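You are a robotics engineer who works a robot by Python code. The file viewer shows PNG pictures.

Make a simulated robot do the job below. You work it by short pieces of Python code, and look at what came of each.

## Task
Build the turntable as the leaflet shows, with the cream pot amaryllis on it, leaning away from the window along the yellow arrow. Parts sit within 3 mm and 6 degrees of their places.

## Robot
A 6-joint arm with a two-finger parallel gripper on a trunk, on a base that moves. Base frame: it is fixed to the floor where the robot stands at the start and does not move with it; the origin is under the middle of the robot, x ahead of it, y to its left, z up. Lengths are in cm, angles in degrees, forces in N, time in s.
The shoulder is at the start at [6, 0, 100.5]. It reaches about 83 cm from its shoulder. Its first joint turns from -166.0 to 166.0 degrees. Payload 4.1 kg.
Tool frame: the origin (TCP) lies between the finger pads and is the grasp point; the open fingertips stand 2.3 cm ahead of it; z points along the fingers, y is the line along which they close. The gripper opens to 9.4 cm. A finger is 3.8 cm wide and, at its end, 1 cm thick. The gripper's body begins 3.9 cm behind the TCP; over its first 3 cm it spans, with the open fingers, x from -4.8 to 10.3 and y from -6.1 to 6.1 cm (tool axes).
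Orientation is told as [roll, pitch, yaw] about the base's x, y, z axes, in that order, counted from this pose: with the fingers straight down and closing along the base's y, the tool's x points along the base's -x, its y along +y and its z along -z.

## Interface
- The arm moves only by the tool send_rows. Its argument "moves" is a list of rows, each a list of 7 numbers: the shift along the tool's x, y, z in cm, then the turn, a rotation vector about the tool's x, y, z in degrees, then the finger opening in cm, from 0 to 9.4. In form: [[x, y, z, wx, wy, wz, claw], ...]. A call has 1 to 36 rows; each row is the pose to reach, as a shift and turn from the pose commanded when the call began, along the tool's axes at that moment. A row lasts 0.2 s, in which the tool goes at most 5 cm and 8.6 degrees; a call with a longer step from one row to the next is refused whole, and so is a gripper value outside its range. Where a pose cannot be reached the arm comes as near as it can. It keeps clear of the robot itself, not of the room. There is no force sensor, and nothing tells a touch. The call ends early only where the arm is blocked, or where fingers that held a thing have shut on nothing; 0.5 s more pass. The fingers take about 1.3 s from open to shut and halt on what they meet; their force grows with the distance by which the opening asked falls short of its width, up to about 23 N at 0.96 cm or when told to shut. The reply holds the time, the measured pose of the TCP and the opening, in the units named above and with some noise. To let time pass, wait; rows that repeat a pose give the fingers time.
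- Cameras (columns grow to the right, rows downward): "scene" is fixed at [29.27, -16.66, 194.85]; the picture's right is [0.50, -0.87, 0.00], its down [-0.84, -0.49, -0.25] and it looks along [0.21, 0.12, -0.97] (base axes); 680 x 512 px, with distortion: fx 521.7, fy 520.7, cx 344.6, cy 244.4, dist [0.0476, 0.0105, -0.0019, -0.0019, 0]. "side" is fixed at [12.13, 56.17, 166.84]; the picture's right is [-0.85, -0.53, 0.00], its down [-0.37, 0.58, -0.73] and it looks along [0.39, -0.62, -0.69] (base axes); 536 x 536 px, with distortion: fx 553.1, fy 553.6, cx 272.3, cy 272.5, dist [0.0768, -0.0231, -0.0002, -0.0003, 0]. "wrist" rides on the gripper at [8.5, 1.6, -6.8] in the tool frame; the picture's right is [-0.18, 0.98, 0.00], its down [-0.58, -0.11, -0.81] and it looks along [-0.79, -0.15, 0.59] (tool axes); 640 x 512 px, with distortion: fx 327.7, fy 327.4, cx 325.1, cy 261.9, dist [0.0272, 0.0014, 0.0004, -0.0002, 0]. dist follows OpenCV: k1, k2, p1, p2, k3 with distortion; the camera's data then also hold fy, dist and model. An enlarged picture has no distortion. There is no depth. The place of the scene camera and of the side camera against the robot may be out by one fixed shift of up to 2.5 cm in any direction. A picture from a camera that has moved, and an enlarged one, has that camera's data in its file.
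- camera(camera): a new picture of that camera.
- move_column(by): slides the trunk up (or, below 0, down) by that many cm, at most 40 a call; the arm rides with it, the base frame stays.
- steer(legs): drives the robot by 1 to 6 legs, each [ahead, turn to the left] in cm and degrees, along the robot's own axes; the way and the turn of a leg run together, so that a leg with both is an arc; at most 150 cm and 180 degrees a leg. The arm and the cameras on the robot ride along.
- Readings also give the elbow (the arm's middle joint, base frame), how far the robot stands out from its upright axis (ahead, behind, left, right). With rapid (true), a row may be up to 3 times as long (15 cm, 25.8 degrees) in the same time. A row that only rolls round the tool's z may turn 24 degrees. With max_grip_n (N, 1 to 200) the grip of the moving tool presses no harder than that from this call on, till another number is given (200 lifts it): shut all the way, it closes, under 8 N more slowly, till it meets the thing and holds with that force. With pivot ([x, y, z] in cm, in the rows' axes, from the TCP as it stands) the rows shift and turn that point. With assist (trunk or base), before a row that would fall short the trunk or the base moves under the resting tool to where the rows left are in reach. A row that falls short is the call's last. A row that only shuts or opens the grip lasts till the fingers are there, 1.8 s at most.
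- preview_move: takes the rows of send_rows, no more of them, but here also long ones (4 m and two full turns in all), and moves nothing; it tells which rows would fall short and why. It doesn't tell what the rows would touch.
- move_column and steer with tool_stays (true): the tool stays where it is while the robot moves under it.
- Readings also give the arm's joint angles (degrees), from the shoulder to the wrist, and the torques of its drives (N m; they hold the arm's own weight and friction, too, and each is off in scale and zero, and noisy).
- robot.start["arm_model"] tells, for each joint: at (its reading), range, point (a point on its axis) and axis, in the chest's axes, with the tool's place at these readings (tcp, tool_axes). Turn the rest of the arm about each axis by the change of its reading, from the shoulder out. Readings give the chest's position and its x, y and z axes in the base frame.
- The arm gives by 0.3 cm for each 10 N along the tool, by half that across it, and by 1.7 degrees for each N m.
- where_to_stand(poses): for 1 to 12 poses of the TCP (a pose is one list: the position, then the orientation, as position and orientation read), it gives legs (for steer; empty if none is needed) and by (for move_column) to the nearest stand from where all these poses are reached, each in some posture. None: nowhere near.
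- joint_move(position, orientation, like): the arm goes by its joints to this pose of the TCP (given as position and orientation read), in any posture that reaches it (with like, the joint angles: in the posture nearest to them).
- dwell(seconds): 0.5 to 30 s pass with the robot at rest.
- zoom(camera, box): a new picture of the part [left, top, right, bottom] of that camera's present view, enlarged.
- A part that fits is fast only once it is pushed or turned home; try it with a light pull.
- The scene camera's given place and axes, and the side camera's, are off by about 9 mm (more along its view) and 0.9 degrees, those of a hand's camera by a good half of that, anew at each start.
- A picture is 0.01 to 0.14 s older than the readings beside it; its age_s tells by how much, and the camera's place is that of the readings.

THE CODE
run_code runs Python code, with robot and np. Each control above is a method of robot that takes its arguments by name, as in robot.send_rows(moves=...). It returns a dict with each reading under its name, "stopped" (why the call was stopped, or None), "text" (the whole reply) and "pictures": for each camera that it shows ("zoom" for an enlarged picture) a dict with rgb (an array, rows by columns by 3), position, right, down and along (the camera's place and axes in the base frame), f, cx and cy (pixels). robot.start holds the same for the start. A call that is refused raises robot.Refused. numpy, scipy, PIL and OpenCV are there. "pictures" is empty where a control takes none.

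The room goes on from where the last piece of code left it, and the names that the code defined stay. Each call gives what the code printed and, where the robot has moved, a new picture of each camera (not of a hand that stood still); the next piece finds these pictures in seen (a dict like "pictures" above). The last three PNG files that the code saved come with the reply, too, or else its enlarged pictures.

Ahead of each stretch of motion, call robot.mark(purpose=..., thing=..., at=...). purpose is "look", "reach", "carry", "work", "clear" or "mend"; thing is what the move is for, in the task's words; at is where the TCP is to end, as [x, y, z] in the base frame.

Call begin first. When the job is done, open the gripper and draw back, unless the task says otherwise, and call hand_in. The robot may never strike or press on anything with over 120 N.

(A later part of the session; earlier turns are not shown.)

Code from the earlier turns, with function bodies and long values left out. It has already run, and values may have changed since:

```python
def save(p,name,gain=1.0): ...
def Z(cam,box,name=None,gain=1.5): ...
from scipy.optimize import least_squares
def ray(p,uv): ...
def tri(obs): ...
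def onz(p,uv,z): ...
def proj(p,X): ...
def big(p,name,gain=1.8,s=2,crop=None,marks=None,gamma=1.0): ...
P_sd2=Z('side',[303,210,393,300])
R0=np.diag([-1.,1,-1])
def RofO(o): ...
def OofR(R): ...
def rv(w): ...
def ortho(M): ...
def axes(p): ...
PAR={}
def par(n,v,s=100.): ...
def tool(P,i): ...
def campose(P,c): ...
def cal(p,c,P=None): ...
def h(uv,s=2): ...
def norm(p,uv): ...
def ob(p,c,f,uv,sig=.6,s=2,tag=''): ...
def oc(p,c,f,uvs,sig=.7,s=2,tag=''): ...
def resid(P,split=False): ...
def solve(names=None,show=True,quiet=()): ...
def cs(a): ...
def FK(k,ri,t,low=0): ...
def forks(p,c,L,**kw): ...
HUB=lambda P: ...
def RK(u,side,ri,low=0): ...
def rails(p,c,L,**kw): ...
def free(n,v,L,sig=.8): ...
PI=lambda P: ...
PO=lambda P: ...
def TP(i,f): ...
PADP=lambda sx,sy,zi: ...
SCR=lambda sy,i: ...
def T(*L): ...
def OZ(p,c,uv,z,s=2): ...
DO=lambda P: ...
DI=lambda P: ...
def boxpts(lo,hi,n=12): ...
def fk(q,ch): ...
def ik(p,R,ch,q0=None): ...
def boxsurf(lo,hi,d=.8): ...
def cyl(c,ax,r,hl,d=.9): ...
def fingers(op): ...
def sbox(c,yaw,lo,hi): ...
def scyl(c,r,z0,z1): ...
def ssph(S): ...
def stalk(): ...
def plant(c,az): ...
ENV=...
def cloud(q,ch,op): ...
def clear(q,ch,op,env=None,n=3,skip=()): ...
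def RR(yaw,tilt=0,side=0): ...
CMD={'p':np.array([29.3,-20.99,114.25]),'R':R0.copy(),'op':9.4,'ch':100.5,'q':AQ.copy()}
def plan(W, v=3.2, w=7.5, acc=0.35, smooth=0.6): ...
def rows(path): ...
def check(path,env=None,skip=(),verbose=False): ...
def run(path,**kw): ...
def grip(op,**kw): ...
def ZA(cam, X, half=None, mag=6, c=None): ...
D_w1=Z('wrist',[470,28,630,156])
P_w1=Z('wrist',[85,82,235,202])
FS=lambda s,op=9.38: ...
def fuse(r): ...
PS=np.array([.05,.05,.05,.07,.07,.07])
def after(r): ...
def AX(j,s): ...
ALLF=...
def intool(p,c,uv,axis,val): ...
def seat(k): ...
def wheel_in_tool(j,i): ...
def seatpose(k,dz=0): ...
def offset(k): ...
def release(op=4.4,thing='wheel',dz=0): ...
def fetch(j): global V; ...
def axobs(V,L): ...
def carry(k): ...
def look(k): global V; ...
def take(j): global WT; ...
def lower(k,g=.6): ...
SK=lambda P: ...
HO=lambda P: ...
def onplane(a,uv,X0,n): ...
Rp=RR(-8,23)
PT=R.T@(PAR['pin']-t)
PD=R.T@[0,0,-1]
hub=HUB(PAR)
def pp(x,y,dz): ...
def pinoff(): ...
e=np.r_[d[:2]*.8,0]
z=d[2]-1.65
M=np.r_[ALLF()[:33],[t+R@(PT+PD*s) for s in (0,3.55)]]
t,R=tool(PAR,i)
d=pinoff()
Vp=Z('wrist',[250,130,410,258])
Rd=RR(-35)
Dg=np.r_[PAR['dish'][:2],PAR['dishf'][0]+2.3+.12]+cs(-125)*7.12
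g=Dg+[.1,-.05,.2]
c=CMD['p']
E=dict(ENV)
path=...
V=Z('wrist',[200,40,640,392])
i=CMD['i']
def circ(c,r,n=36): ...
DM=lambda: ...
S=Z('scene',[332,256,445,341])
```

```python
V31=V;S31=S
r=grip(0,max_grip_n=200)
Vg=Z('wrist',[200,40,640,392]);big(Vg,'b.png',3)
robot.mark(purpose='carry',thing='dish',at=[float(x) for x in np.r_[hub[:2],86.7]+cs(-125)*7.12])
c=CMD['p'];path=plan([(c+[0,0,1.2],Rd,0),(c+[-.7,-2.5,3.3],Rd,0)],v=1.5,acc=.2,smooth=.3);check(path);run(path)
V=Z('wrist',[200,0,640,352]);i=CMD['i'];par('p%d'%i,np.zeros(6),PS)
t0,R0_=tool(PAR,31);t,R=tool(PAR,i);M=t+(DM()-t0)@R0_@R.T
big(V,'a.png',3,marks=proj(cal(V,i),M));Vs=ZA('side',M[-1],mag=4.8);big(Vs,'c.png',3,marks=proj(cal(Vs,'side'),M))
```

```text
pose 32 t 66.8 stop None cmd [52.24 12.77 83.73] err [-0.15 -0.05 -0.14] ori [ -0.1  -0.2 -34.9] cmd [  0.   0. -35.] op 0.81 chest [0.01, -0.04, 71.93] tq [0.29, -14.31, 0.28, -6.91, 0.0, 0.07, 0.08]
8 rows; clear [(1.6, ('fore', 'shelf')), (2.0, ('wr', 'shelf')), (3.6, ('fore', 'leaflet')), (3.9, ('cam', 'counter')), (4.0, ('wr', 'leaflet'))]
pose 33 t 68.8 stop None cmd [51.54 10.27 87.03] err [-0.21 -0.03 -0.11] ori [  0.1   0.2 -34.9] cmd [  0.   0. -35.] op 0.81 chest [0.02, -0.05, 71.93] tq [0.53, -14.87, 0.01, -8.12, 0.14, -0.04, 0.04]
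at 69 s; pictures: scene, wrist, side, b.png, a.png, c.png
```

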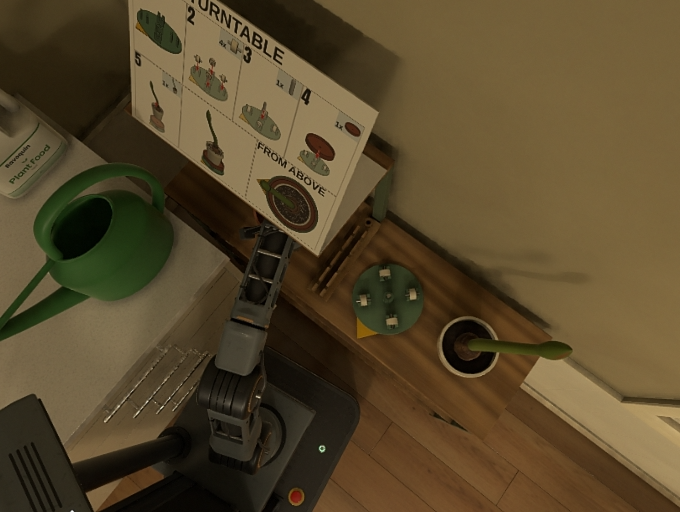

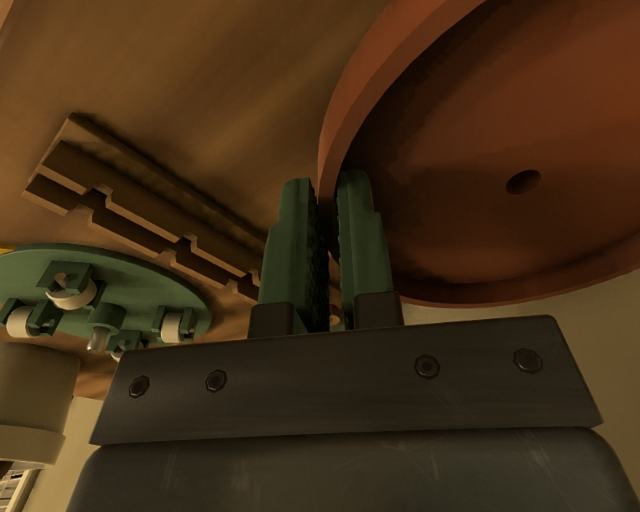

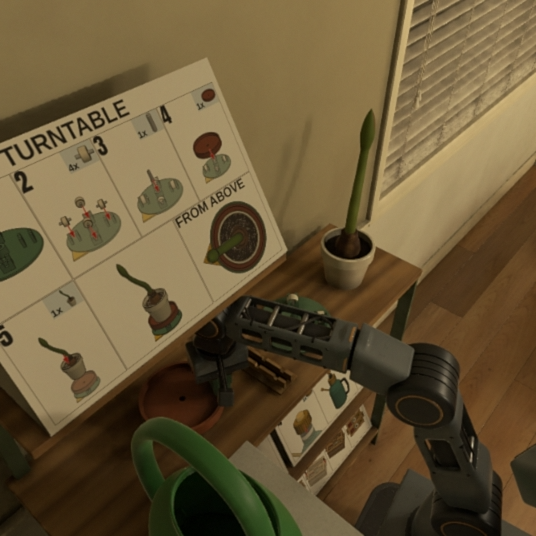

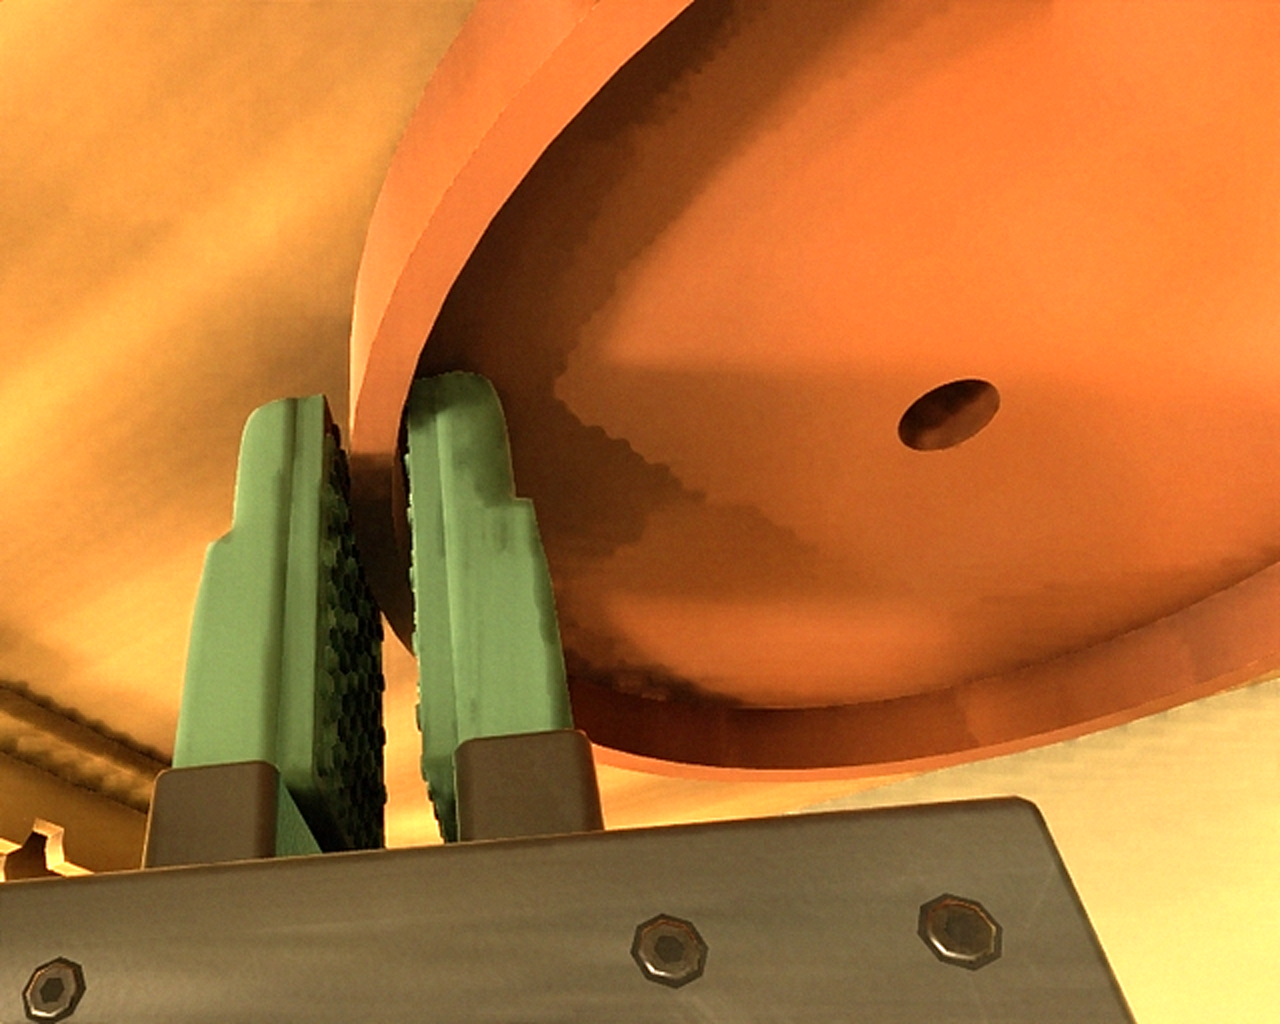

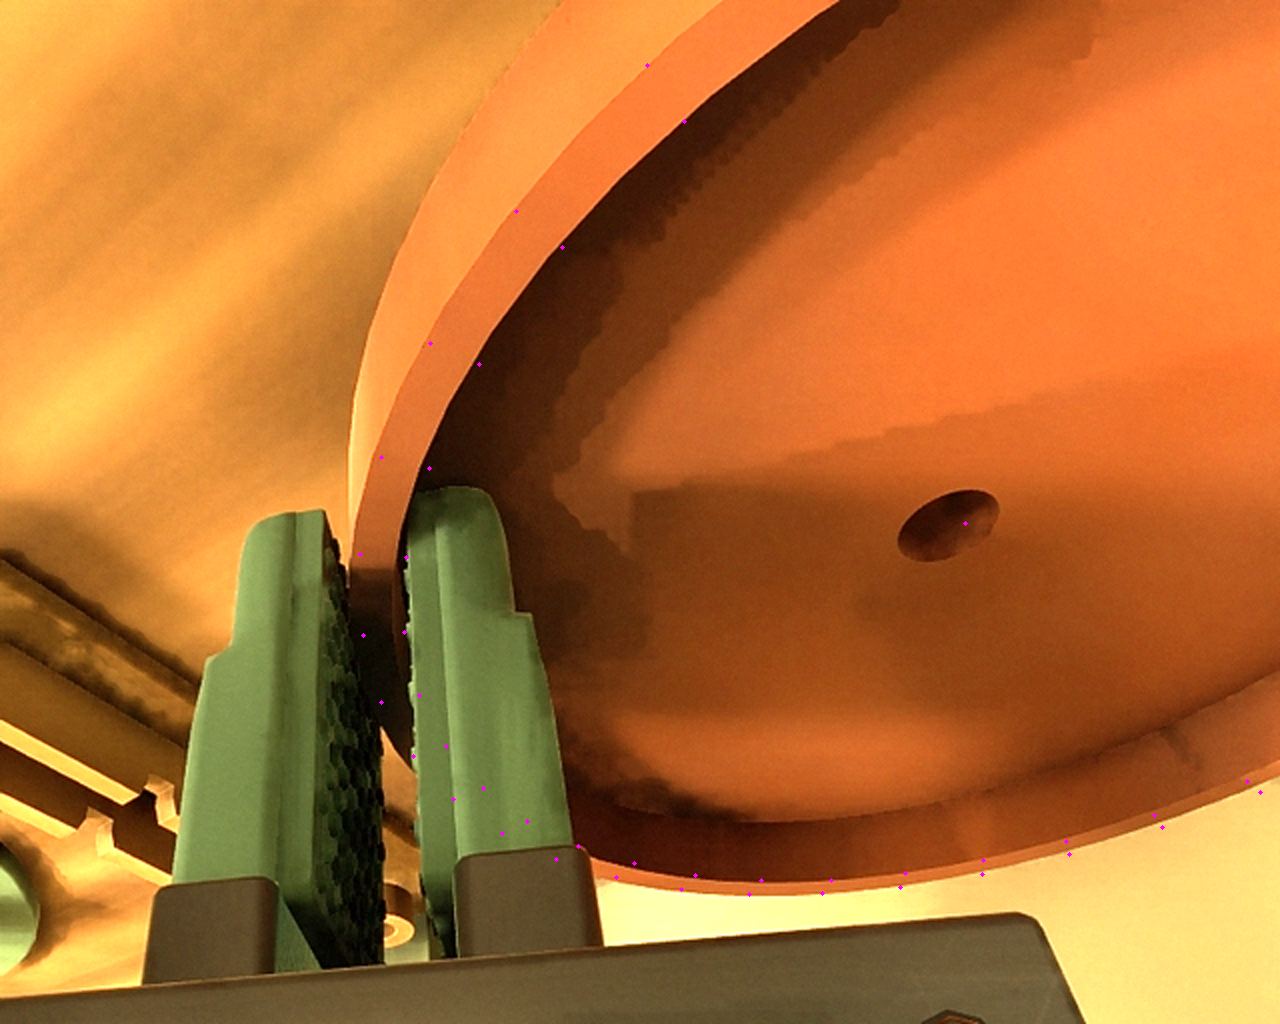

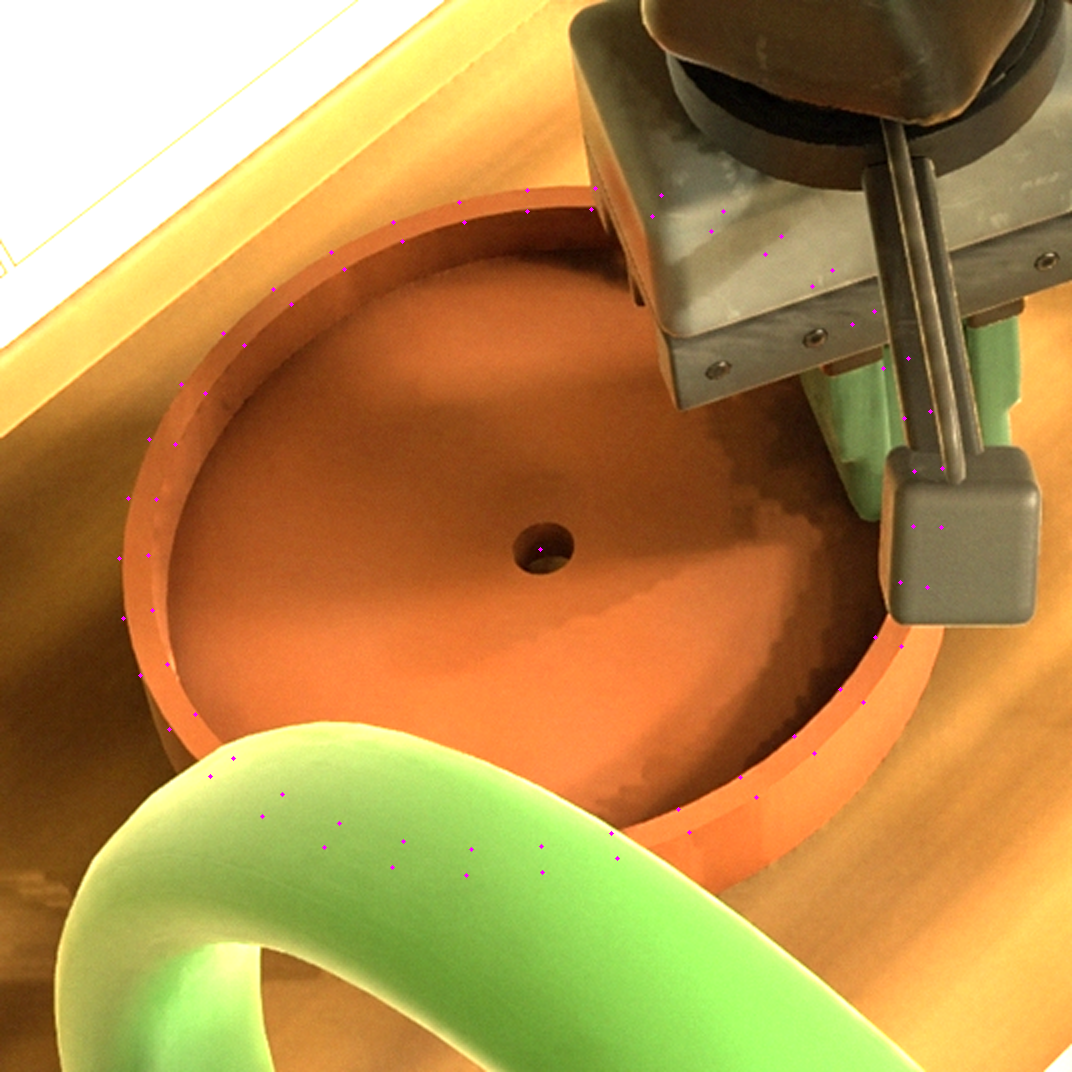

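```python
def fit_held(circs,pts,x0,prior=(.3,.3,.06,3,3)):
    # body with an axis, in the tool frame. circs: (pic,cam,radius,height,uvs); pts: (pic,cam,point in body,uv)
    t,R=tool(PAR,CMD['i']);x0=np.array(x0,float)
    def pose(x): return t+R@x[:3],R@rv([x[3],x[4],0])@R0
    RY=[[ray(cal(p,c),h(uv)) for uv in uvs] for p,c,_,_,uvs in circs]
    def f(x):
        C,Rb=pose(x);n=Rb[:,2];e=[]
        for (p,c,rad,hh,uvs),rys in zip(circs,RY):
            for o,d in rys:
                c0=C+n*hh;X=o+d*((c0-o)@n)/(d@n);e.append((np.linalg.norm(X-c0)-rad)/.03)
        for p,c,b,uv in pts:
            o,d=ray(cal(p,c),h(uv));e+=list(np.cross(C+Rb@np.array(b)-o,d)/.015)
        return np.r_[e,(x-x0)/np.array(prior)]
    r=least_squares(f,x0);C,Rb=pose(r.x);print('held',r.x.round(2),'rms',np.sqrt(np.mean(r.fun**2)).round(2),'centre',C.round(2),'normal',Rb[:,2].round(3));return r.x
DT=fit_held([(V,i,6.99,1.165,[(837,0),(684,121),(556,248),(470,365),(420,470),(760,882),(1066,838),(1247,772)]),(V,i,7.5,1.165,[(750,895),(1070,851),(1260,782)]),(Vs,'side',7.5,1.165,[(123,570),(560,186),(330,251)]),(Vs,'side',6.99,1.165,[(560,207),(740,777),(843,688)])],[(V,i,[0,0,0],(948.5,525.5)),(Vs,'side',[0,0,0],(543.5,548.5))],[0,7.05,2.47,0,0])
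pintop=np.r_[OZ(S31,'scene',(683,479),84.07)];print(pintop,hub)
hov=np.r_[pintop[:2],84.07+1.165+.45]-Rd@DT[:3]+[.15,0,.15];print(hov)
path=plan([([48.5,-4.5,87.55],Rd,0),([47.1,-10.3,88.9],Rd,0),(hov+[.2,.9,.55],Rd,0),(hov,Rd,0)],v=2.6,acc=.13,smooth=.25)
E=dict(ENV);assert check(path,E)>.8
for p,_,_ in path:
    C=p+Rd@DT[:3]-[.15,0,.15+1.165];near=[(round(C[2]-z,1)) for X,rr,z in [(seat(0),1.5,83.15),(seat(1),1.5,83.15),(hub,.5,84.07)] if np.hypot(*(C-X)[:2])<7.5+rr+1];print(C.round(1),near,end=';')
run(path)
def dishlook():
    global V,Vs,Vc
    i=CMD['i'];par('p%d'%i,np.zeros(6),PS);t,R=tool(PAR,i);C=t+R@DT[:3];Rb=R@rv([DT[3],DT[4],0])@R0;print('\nhole',C.round(2),'pin',pintop)
    M=np.r_[C+np.r_[circ([0,0,1.165],7.5),circ([0,0,1.165],6.99),[[0,0,0]]]@Rb.T,[pintop],[PAR['arrow']]]
    V=Z('wrist',[200,0,640,352]);Vs=Z('side',[251,268,341,358]);Vc=Z('scene',[332,252,445,337])
    big(V,'a.png',3,marks=proj(cal(V,i),M));big(Vs,'b.png',3,marks=proj(cal(Vs,'side'),M));big(Vc,'c.png',3,marks=proj(cal(Vc,'scene'),M))
dishlook()
```

```text
held [-0.16  7.11  2.58  0.38 -0.37] rms 0.96 centre [55.52 15.98 84.35] normal [-0.     0.006  1.   ]
[ 49.2  -13.49  84.07] [ 49.18515285 -13.48510404  82.27778951]
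[ 45.14275949 -19.219299    88.41799924]
20 rows; clear [(0.9, ('fore', 'shelf')), (1.4, ('wr', 'shelf')), (2.9, ('fore', 'leaflet')), (3.0, ('body', 'pot')), (3.3, ('wr', 'leaflet'))]
[55.6 15.8 83.1] [];[55.5 15.4 83.2] [];[55.3 14.6 83.2] [];[55.1 13.5 83.2] [];[54.8 12.1 83.3] [];[54.4 10.4 83.3] [];[54.   8.3 83.4] [];[53.5  6.  83.5] [];[53.   3.5 83.6] [];[52.5  1.1 83.7] [];[51.9 -1.3 84.2] [np.float64(1.1), np.float64(1.1)];[51.4 -3.7 84.8] [np.float64(1.6), np.float64(1.6)];[50.8 -6.  85. ] [np.float64(1.9), np.float64(1.9), np.float64(0.9)];[50.4 -8.  85. ] [np.float64(1.9), np.float64(1.9), np.float64(1.0)];[50.  -9.8 85. ] [np.float64(1.9), np.float64(1.9), np.float64(1.0)];[ 49.7 -11.2  85.1] [np.float64(1.9), np.float64(1.9), np.float64(1.0)];[ 49.5 -12.2  85. ] [np.float64(1.9), np.float64(1.9), np.float64(0.9)];[ 49.3 -13.   84.8] [np.float64(1.6), np.float64(1.6), np.float64(0.7)];[ 49.2 -13.4  84.6] [np.float64(1.4), np.float64(1.4), np.float64(0.5)];[ 49.2 -13.5  84.5] [np.float64(1.4), np.float64(1.4), np.float64(0.5)];pose 34 t 73.0 stop None cmd [ 45.14 -19.22  88.42] err [-0.09  0.02 -0.24] ori [  0.2   0.1 -34.8] cmd [  0.   0. -35.] op 0.82 chest [0.01, -0.05, 71.93] tq [0.48, -13.25, 0.46, -7.93, 0.15, -0.01, 0.1]

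hole [ 49.24 -13.45  85.61] pin [ 49.2  -13.49  84.07]
at 73 s; pictures: scene, wrist, side, a.png, b.png, c.png
```

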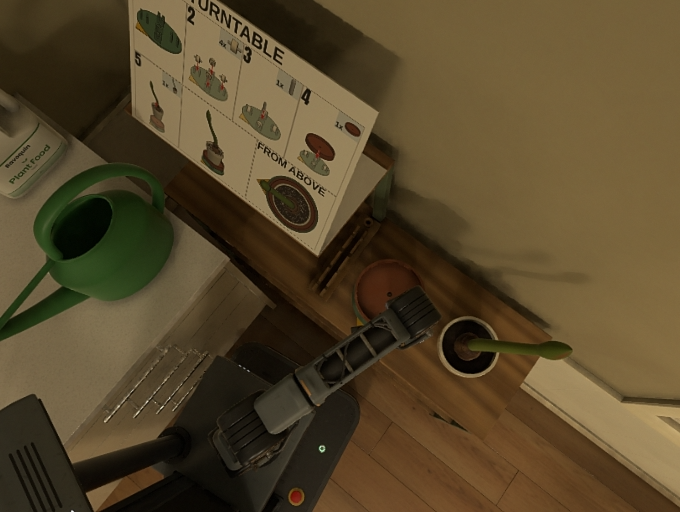

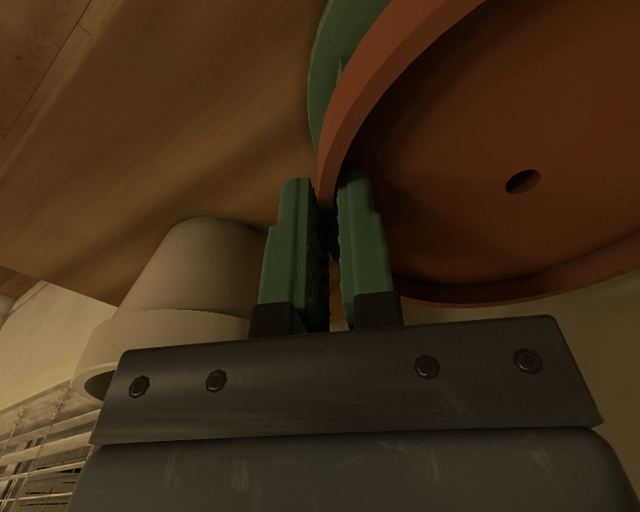

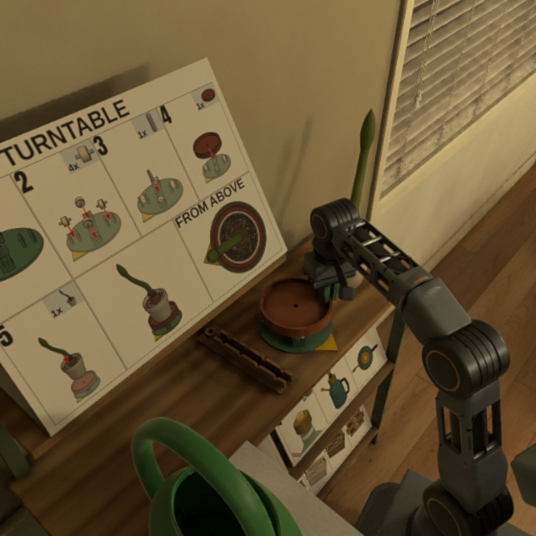

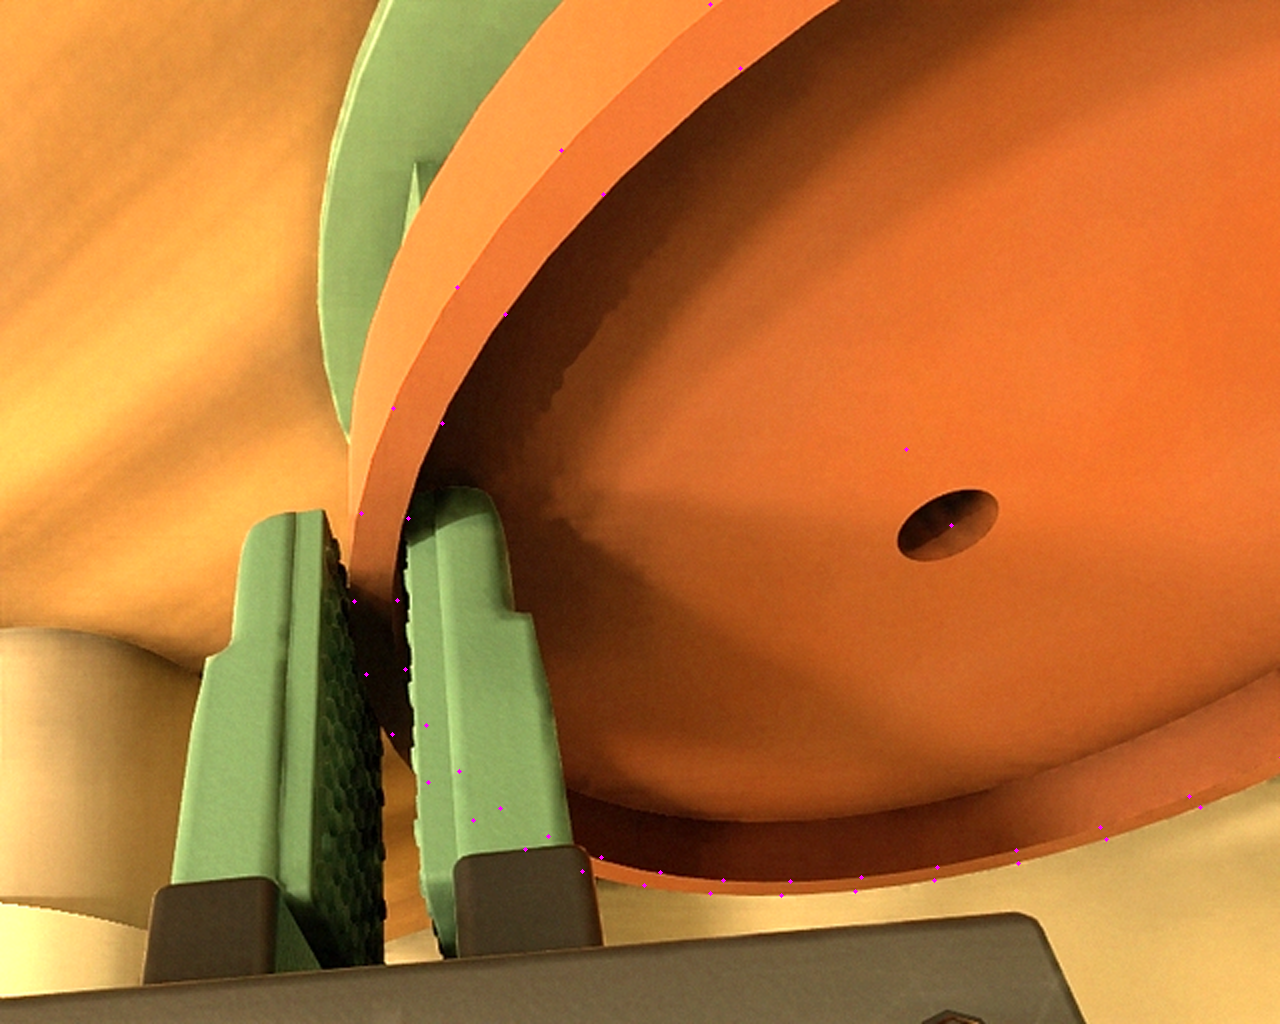

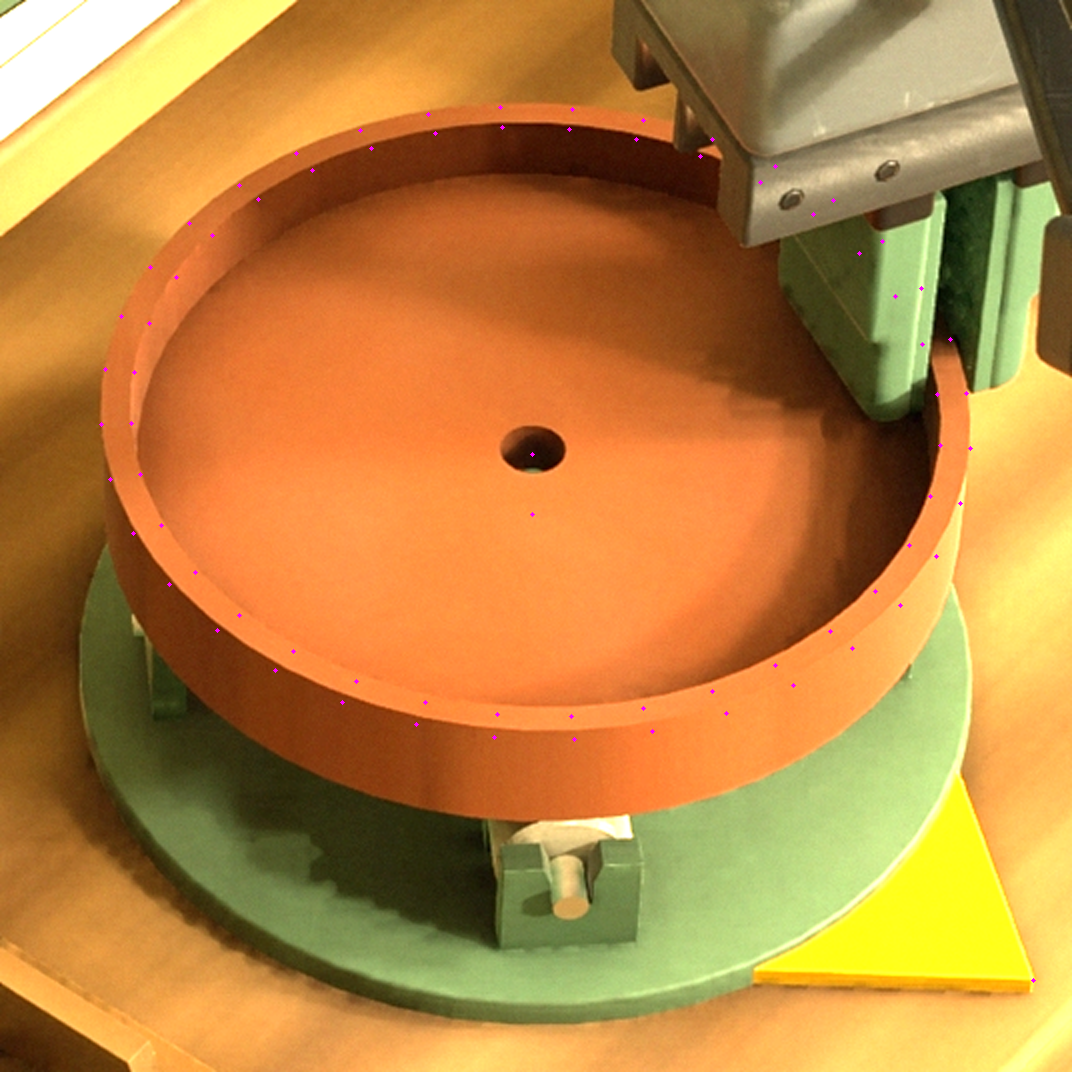

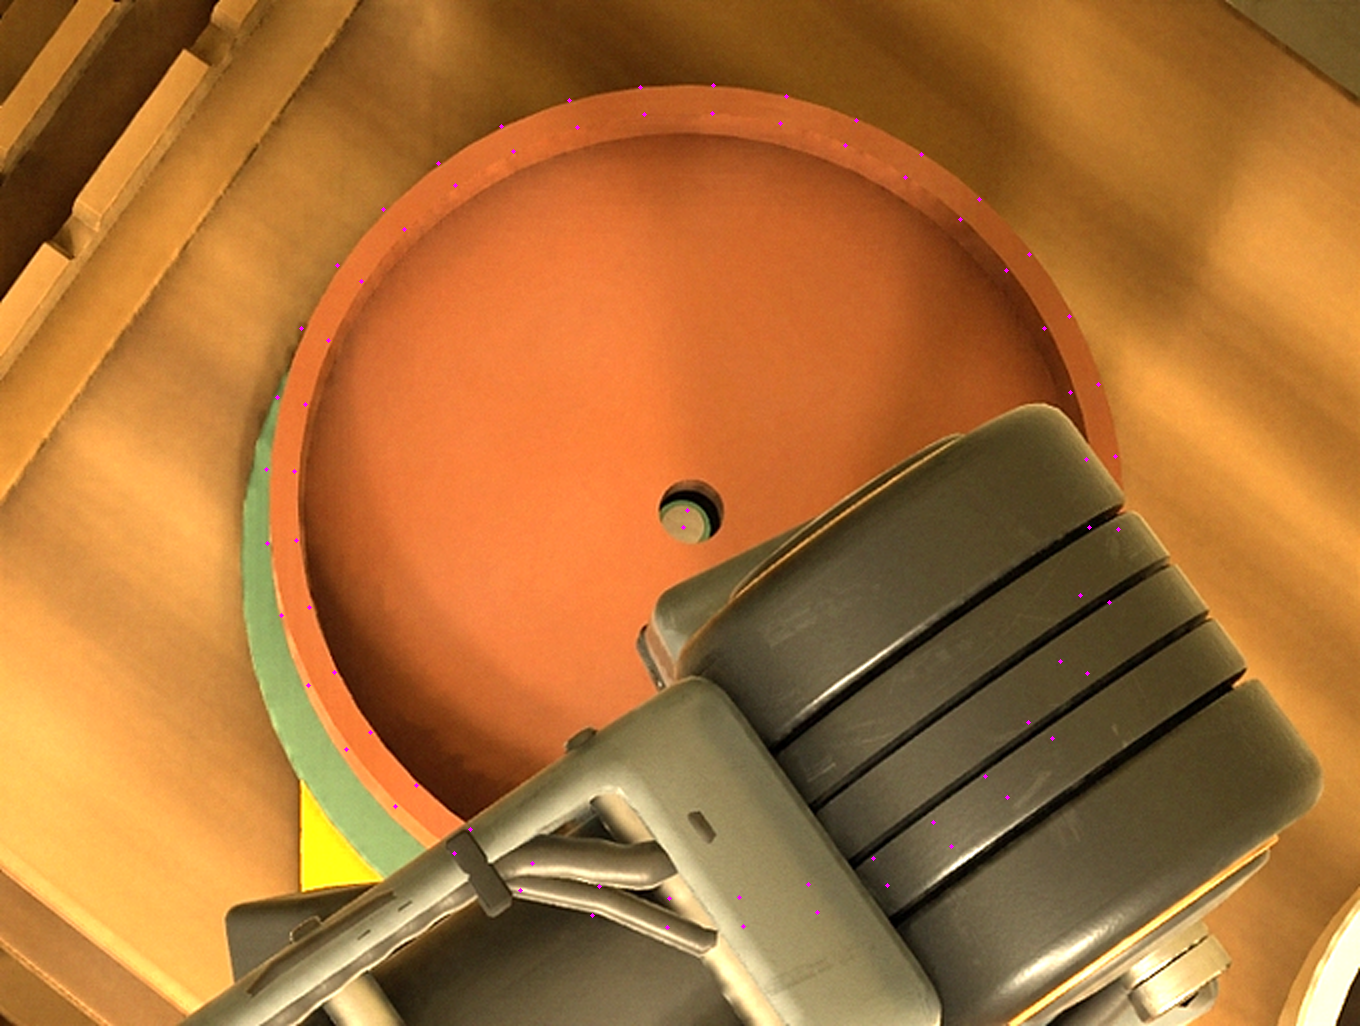

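```python
X=T((Vc,'scene',(691,512)),(Vs,'side',(533,449.5)));print(X,OZ(Vc,'scene',(684,524),84.07))
d=np.r_[pintop[:2],84.27]-X[0];print(d)
c=CMD['p'].copy();e=np.r_[d[:2]*.6,0]+[.03,0,0];z=d[2]-.1
run([(c+e*a+[0,0,z*b],Rd,0) for a,b in [(.7,.05),(1,.16),(1,.3),(1,.46),(1,.63),(1,.8),(1,.93),(1,1)]])
dishlook()
```

```text
(array([ 49.25, -13.52,  85.65]), [0.02, 0.02]) [ 49.25 -13.48  84.07]
[-0.05  0.03 -1.38]
pose 35 t 74.9 stop None cmd [ 45.14 -19.2   86.94] err [-0.2  -0.02 -0.13] ori [  0.3   0.  -34.9] cmd [  0.   0. -35.] op 0.83 chest [0.01, -0.05, 71.93] tq [-0.08, -12.77, 0.42, -7.67, -0.02, -0.06, 0.11]

hole [ 49.15 -13.48  84.26] pin [ 49.2  -13.49  84.07]
at 75 s; pictures: scene, wrist, side, a.png, b.png, c.png
```

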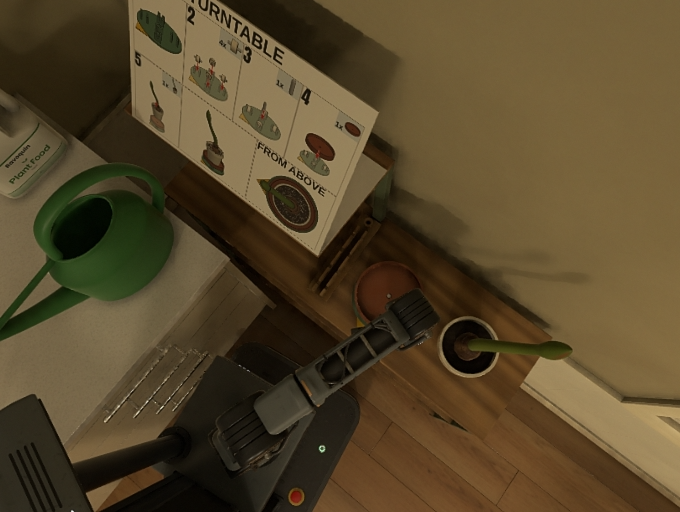

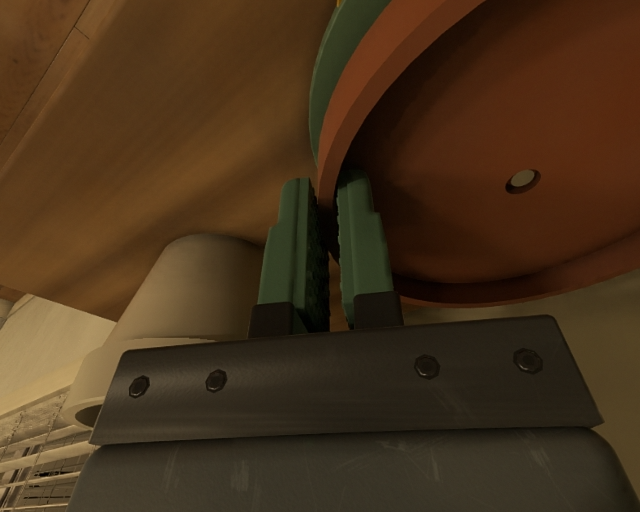

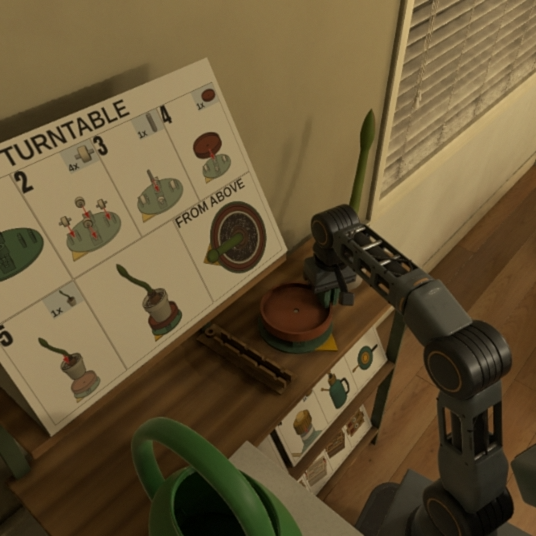

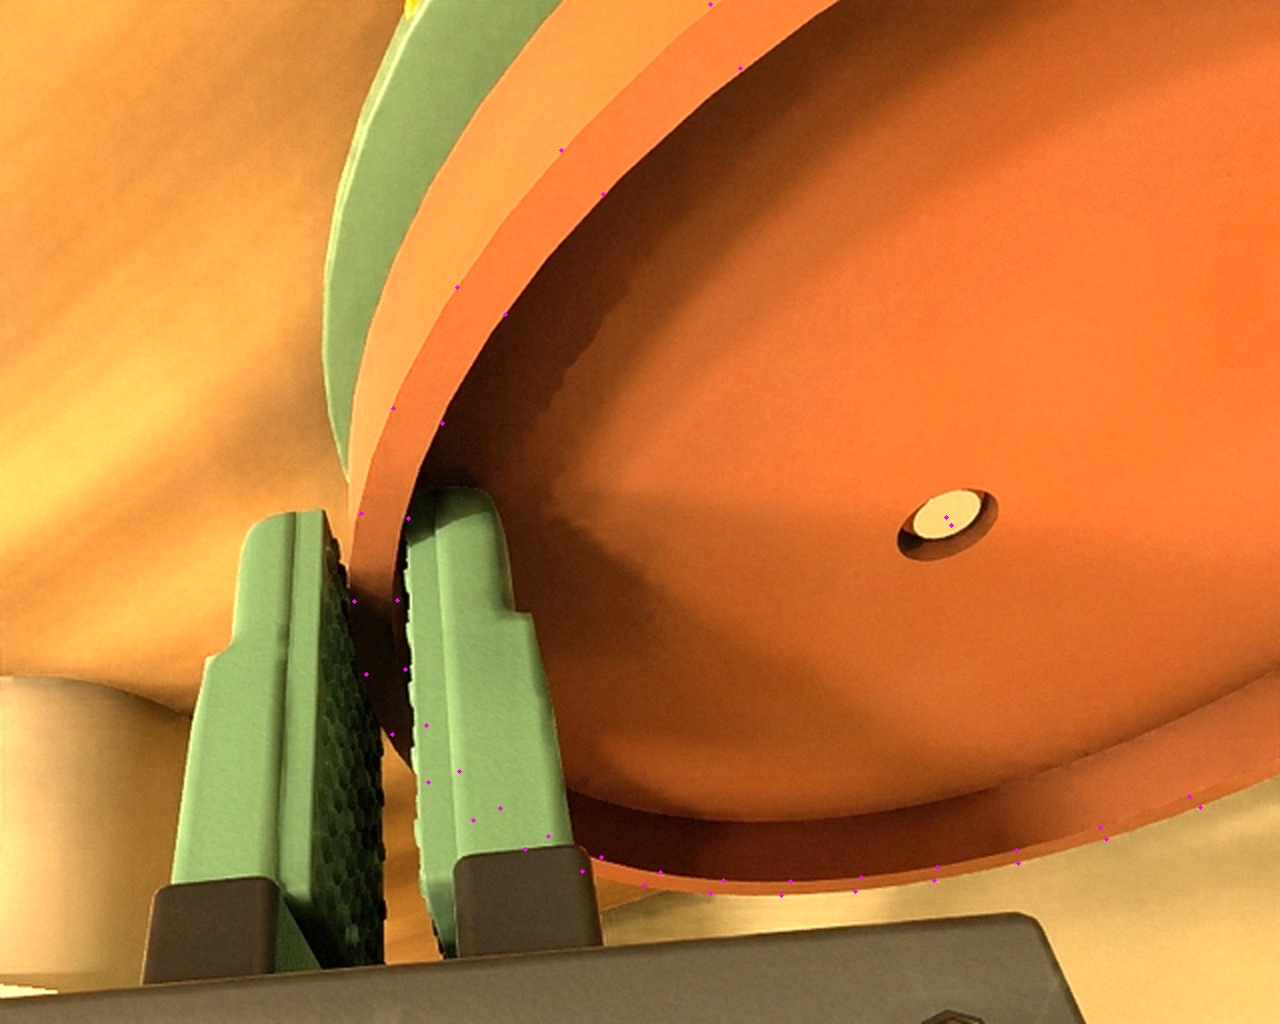

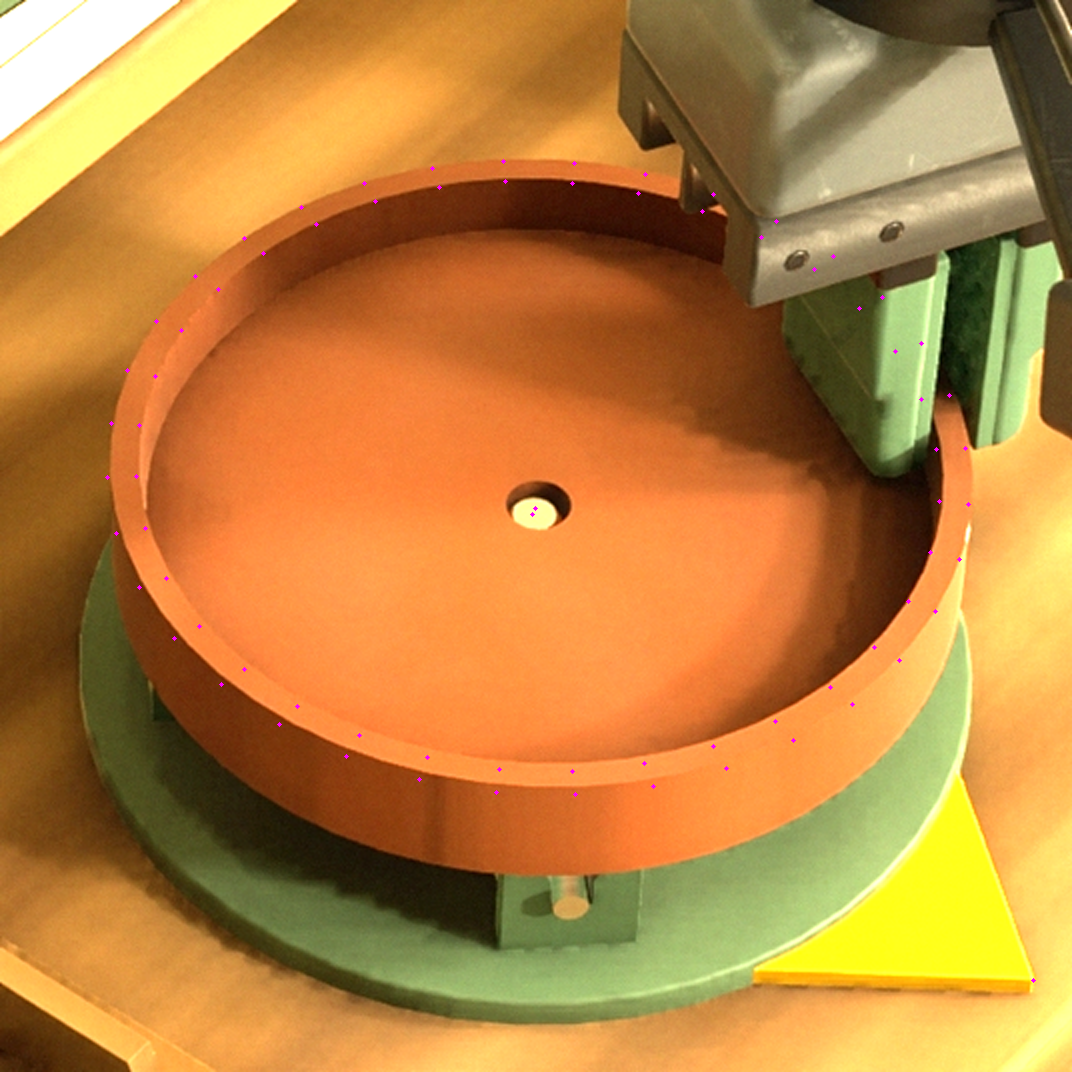

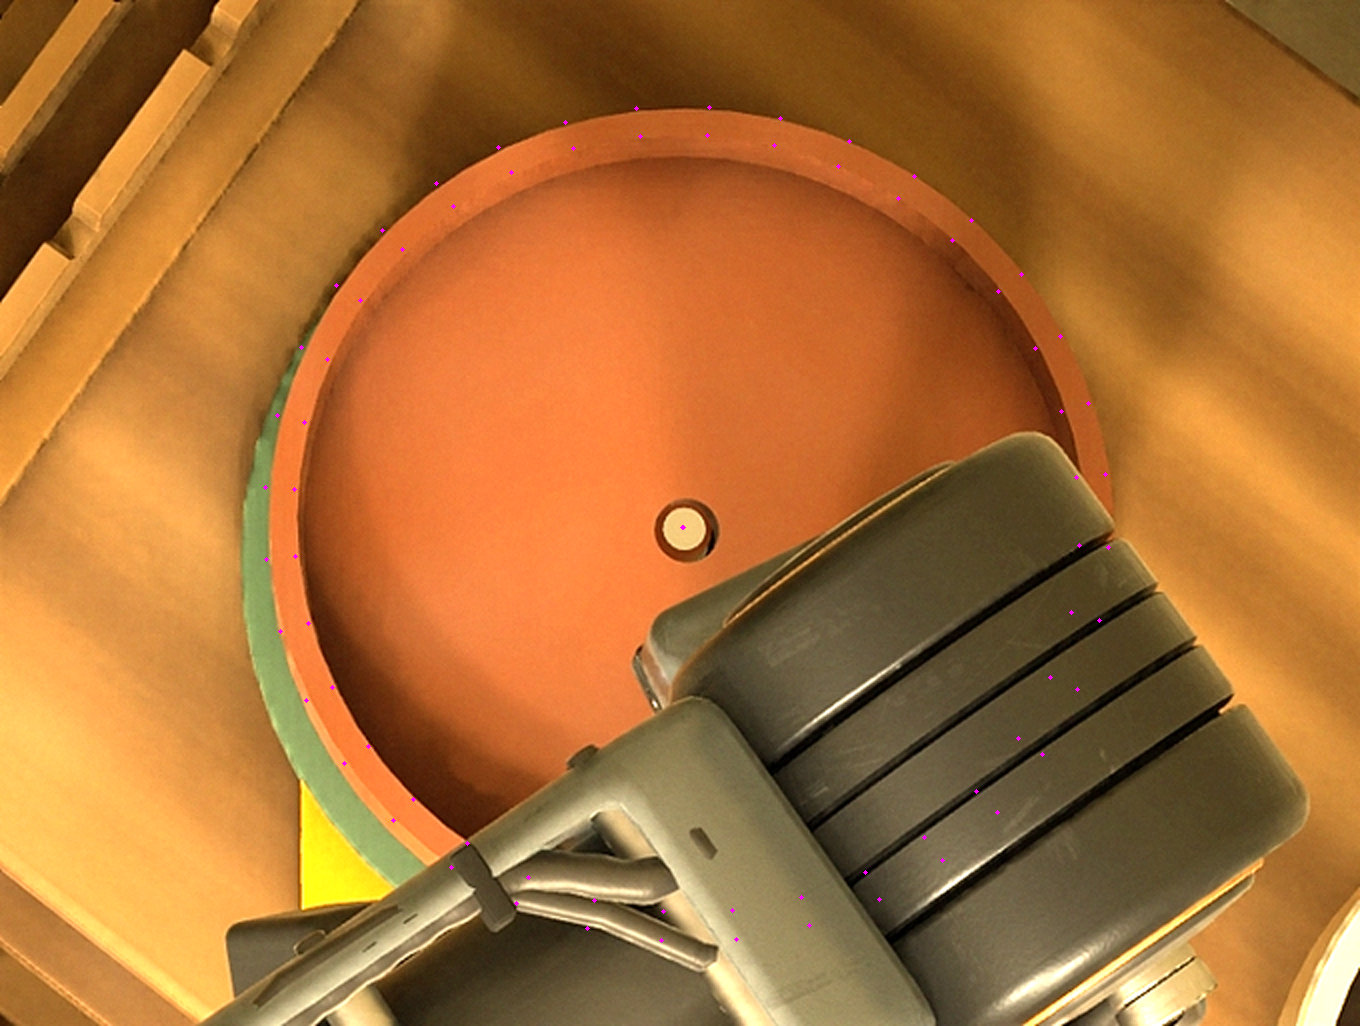

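```python
release(2.8,'dish')
dishlook()
big(P_w1,'a.png',2.2,gamma=.8);big(P_sd2,'c.png',2,gamma=.8)
```

```text
pose 36 t 75.7 stop None cmd [ 45.14 -19.2   86.94] err [-0.2  -0.01 -0.14] ori [  0.1   0.2 -34.9] cmd [  0.   0. -35.] op 2.82 chest [0.01, -0.05, 71.93] tq [0.3, -12.16, 0.49, -7.56, 0.06, 0.1, 0.07]

hole [ 49.14 -13.47  84.23] pin [ 49.2  -13.49  84.07]
at 76 s; pictures: scene, wrist, side, b.png, a.png, c.png
```

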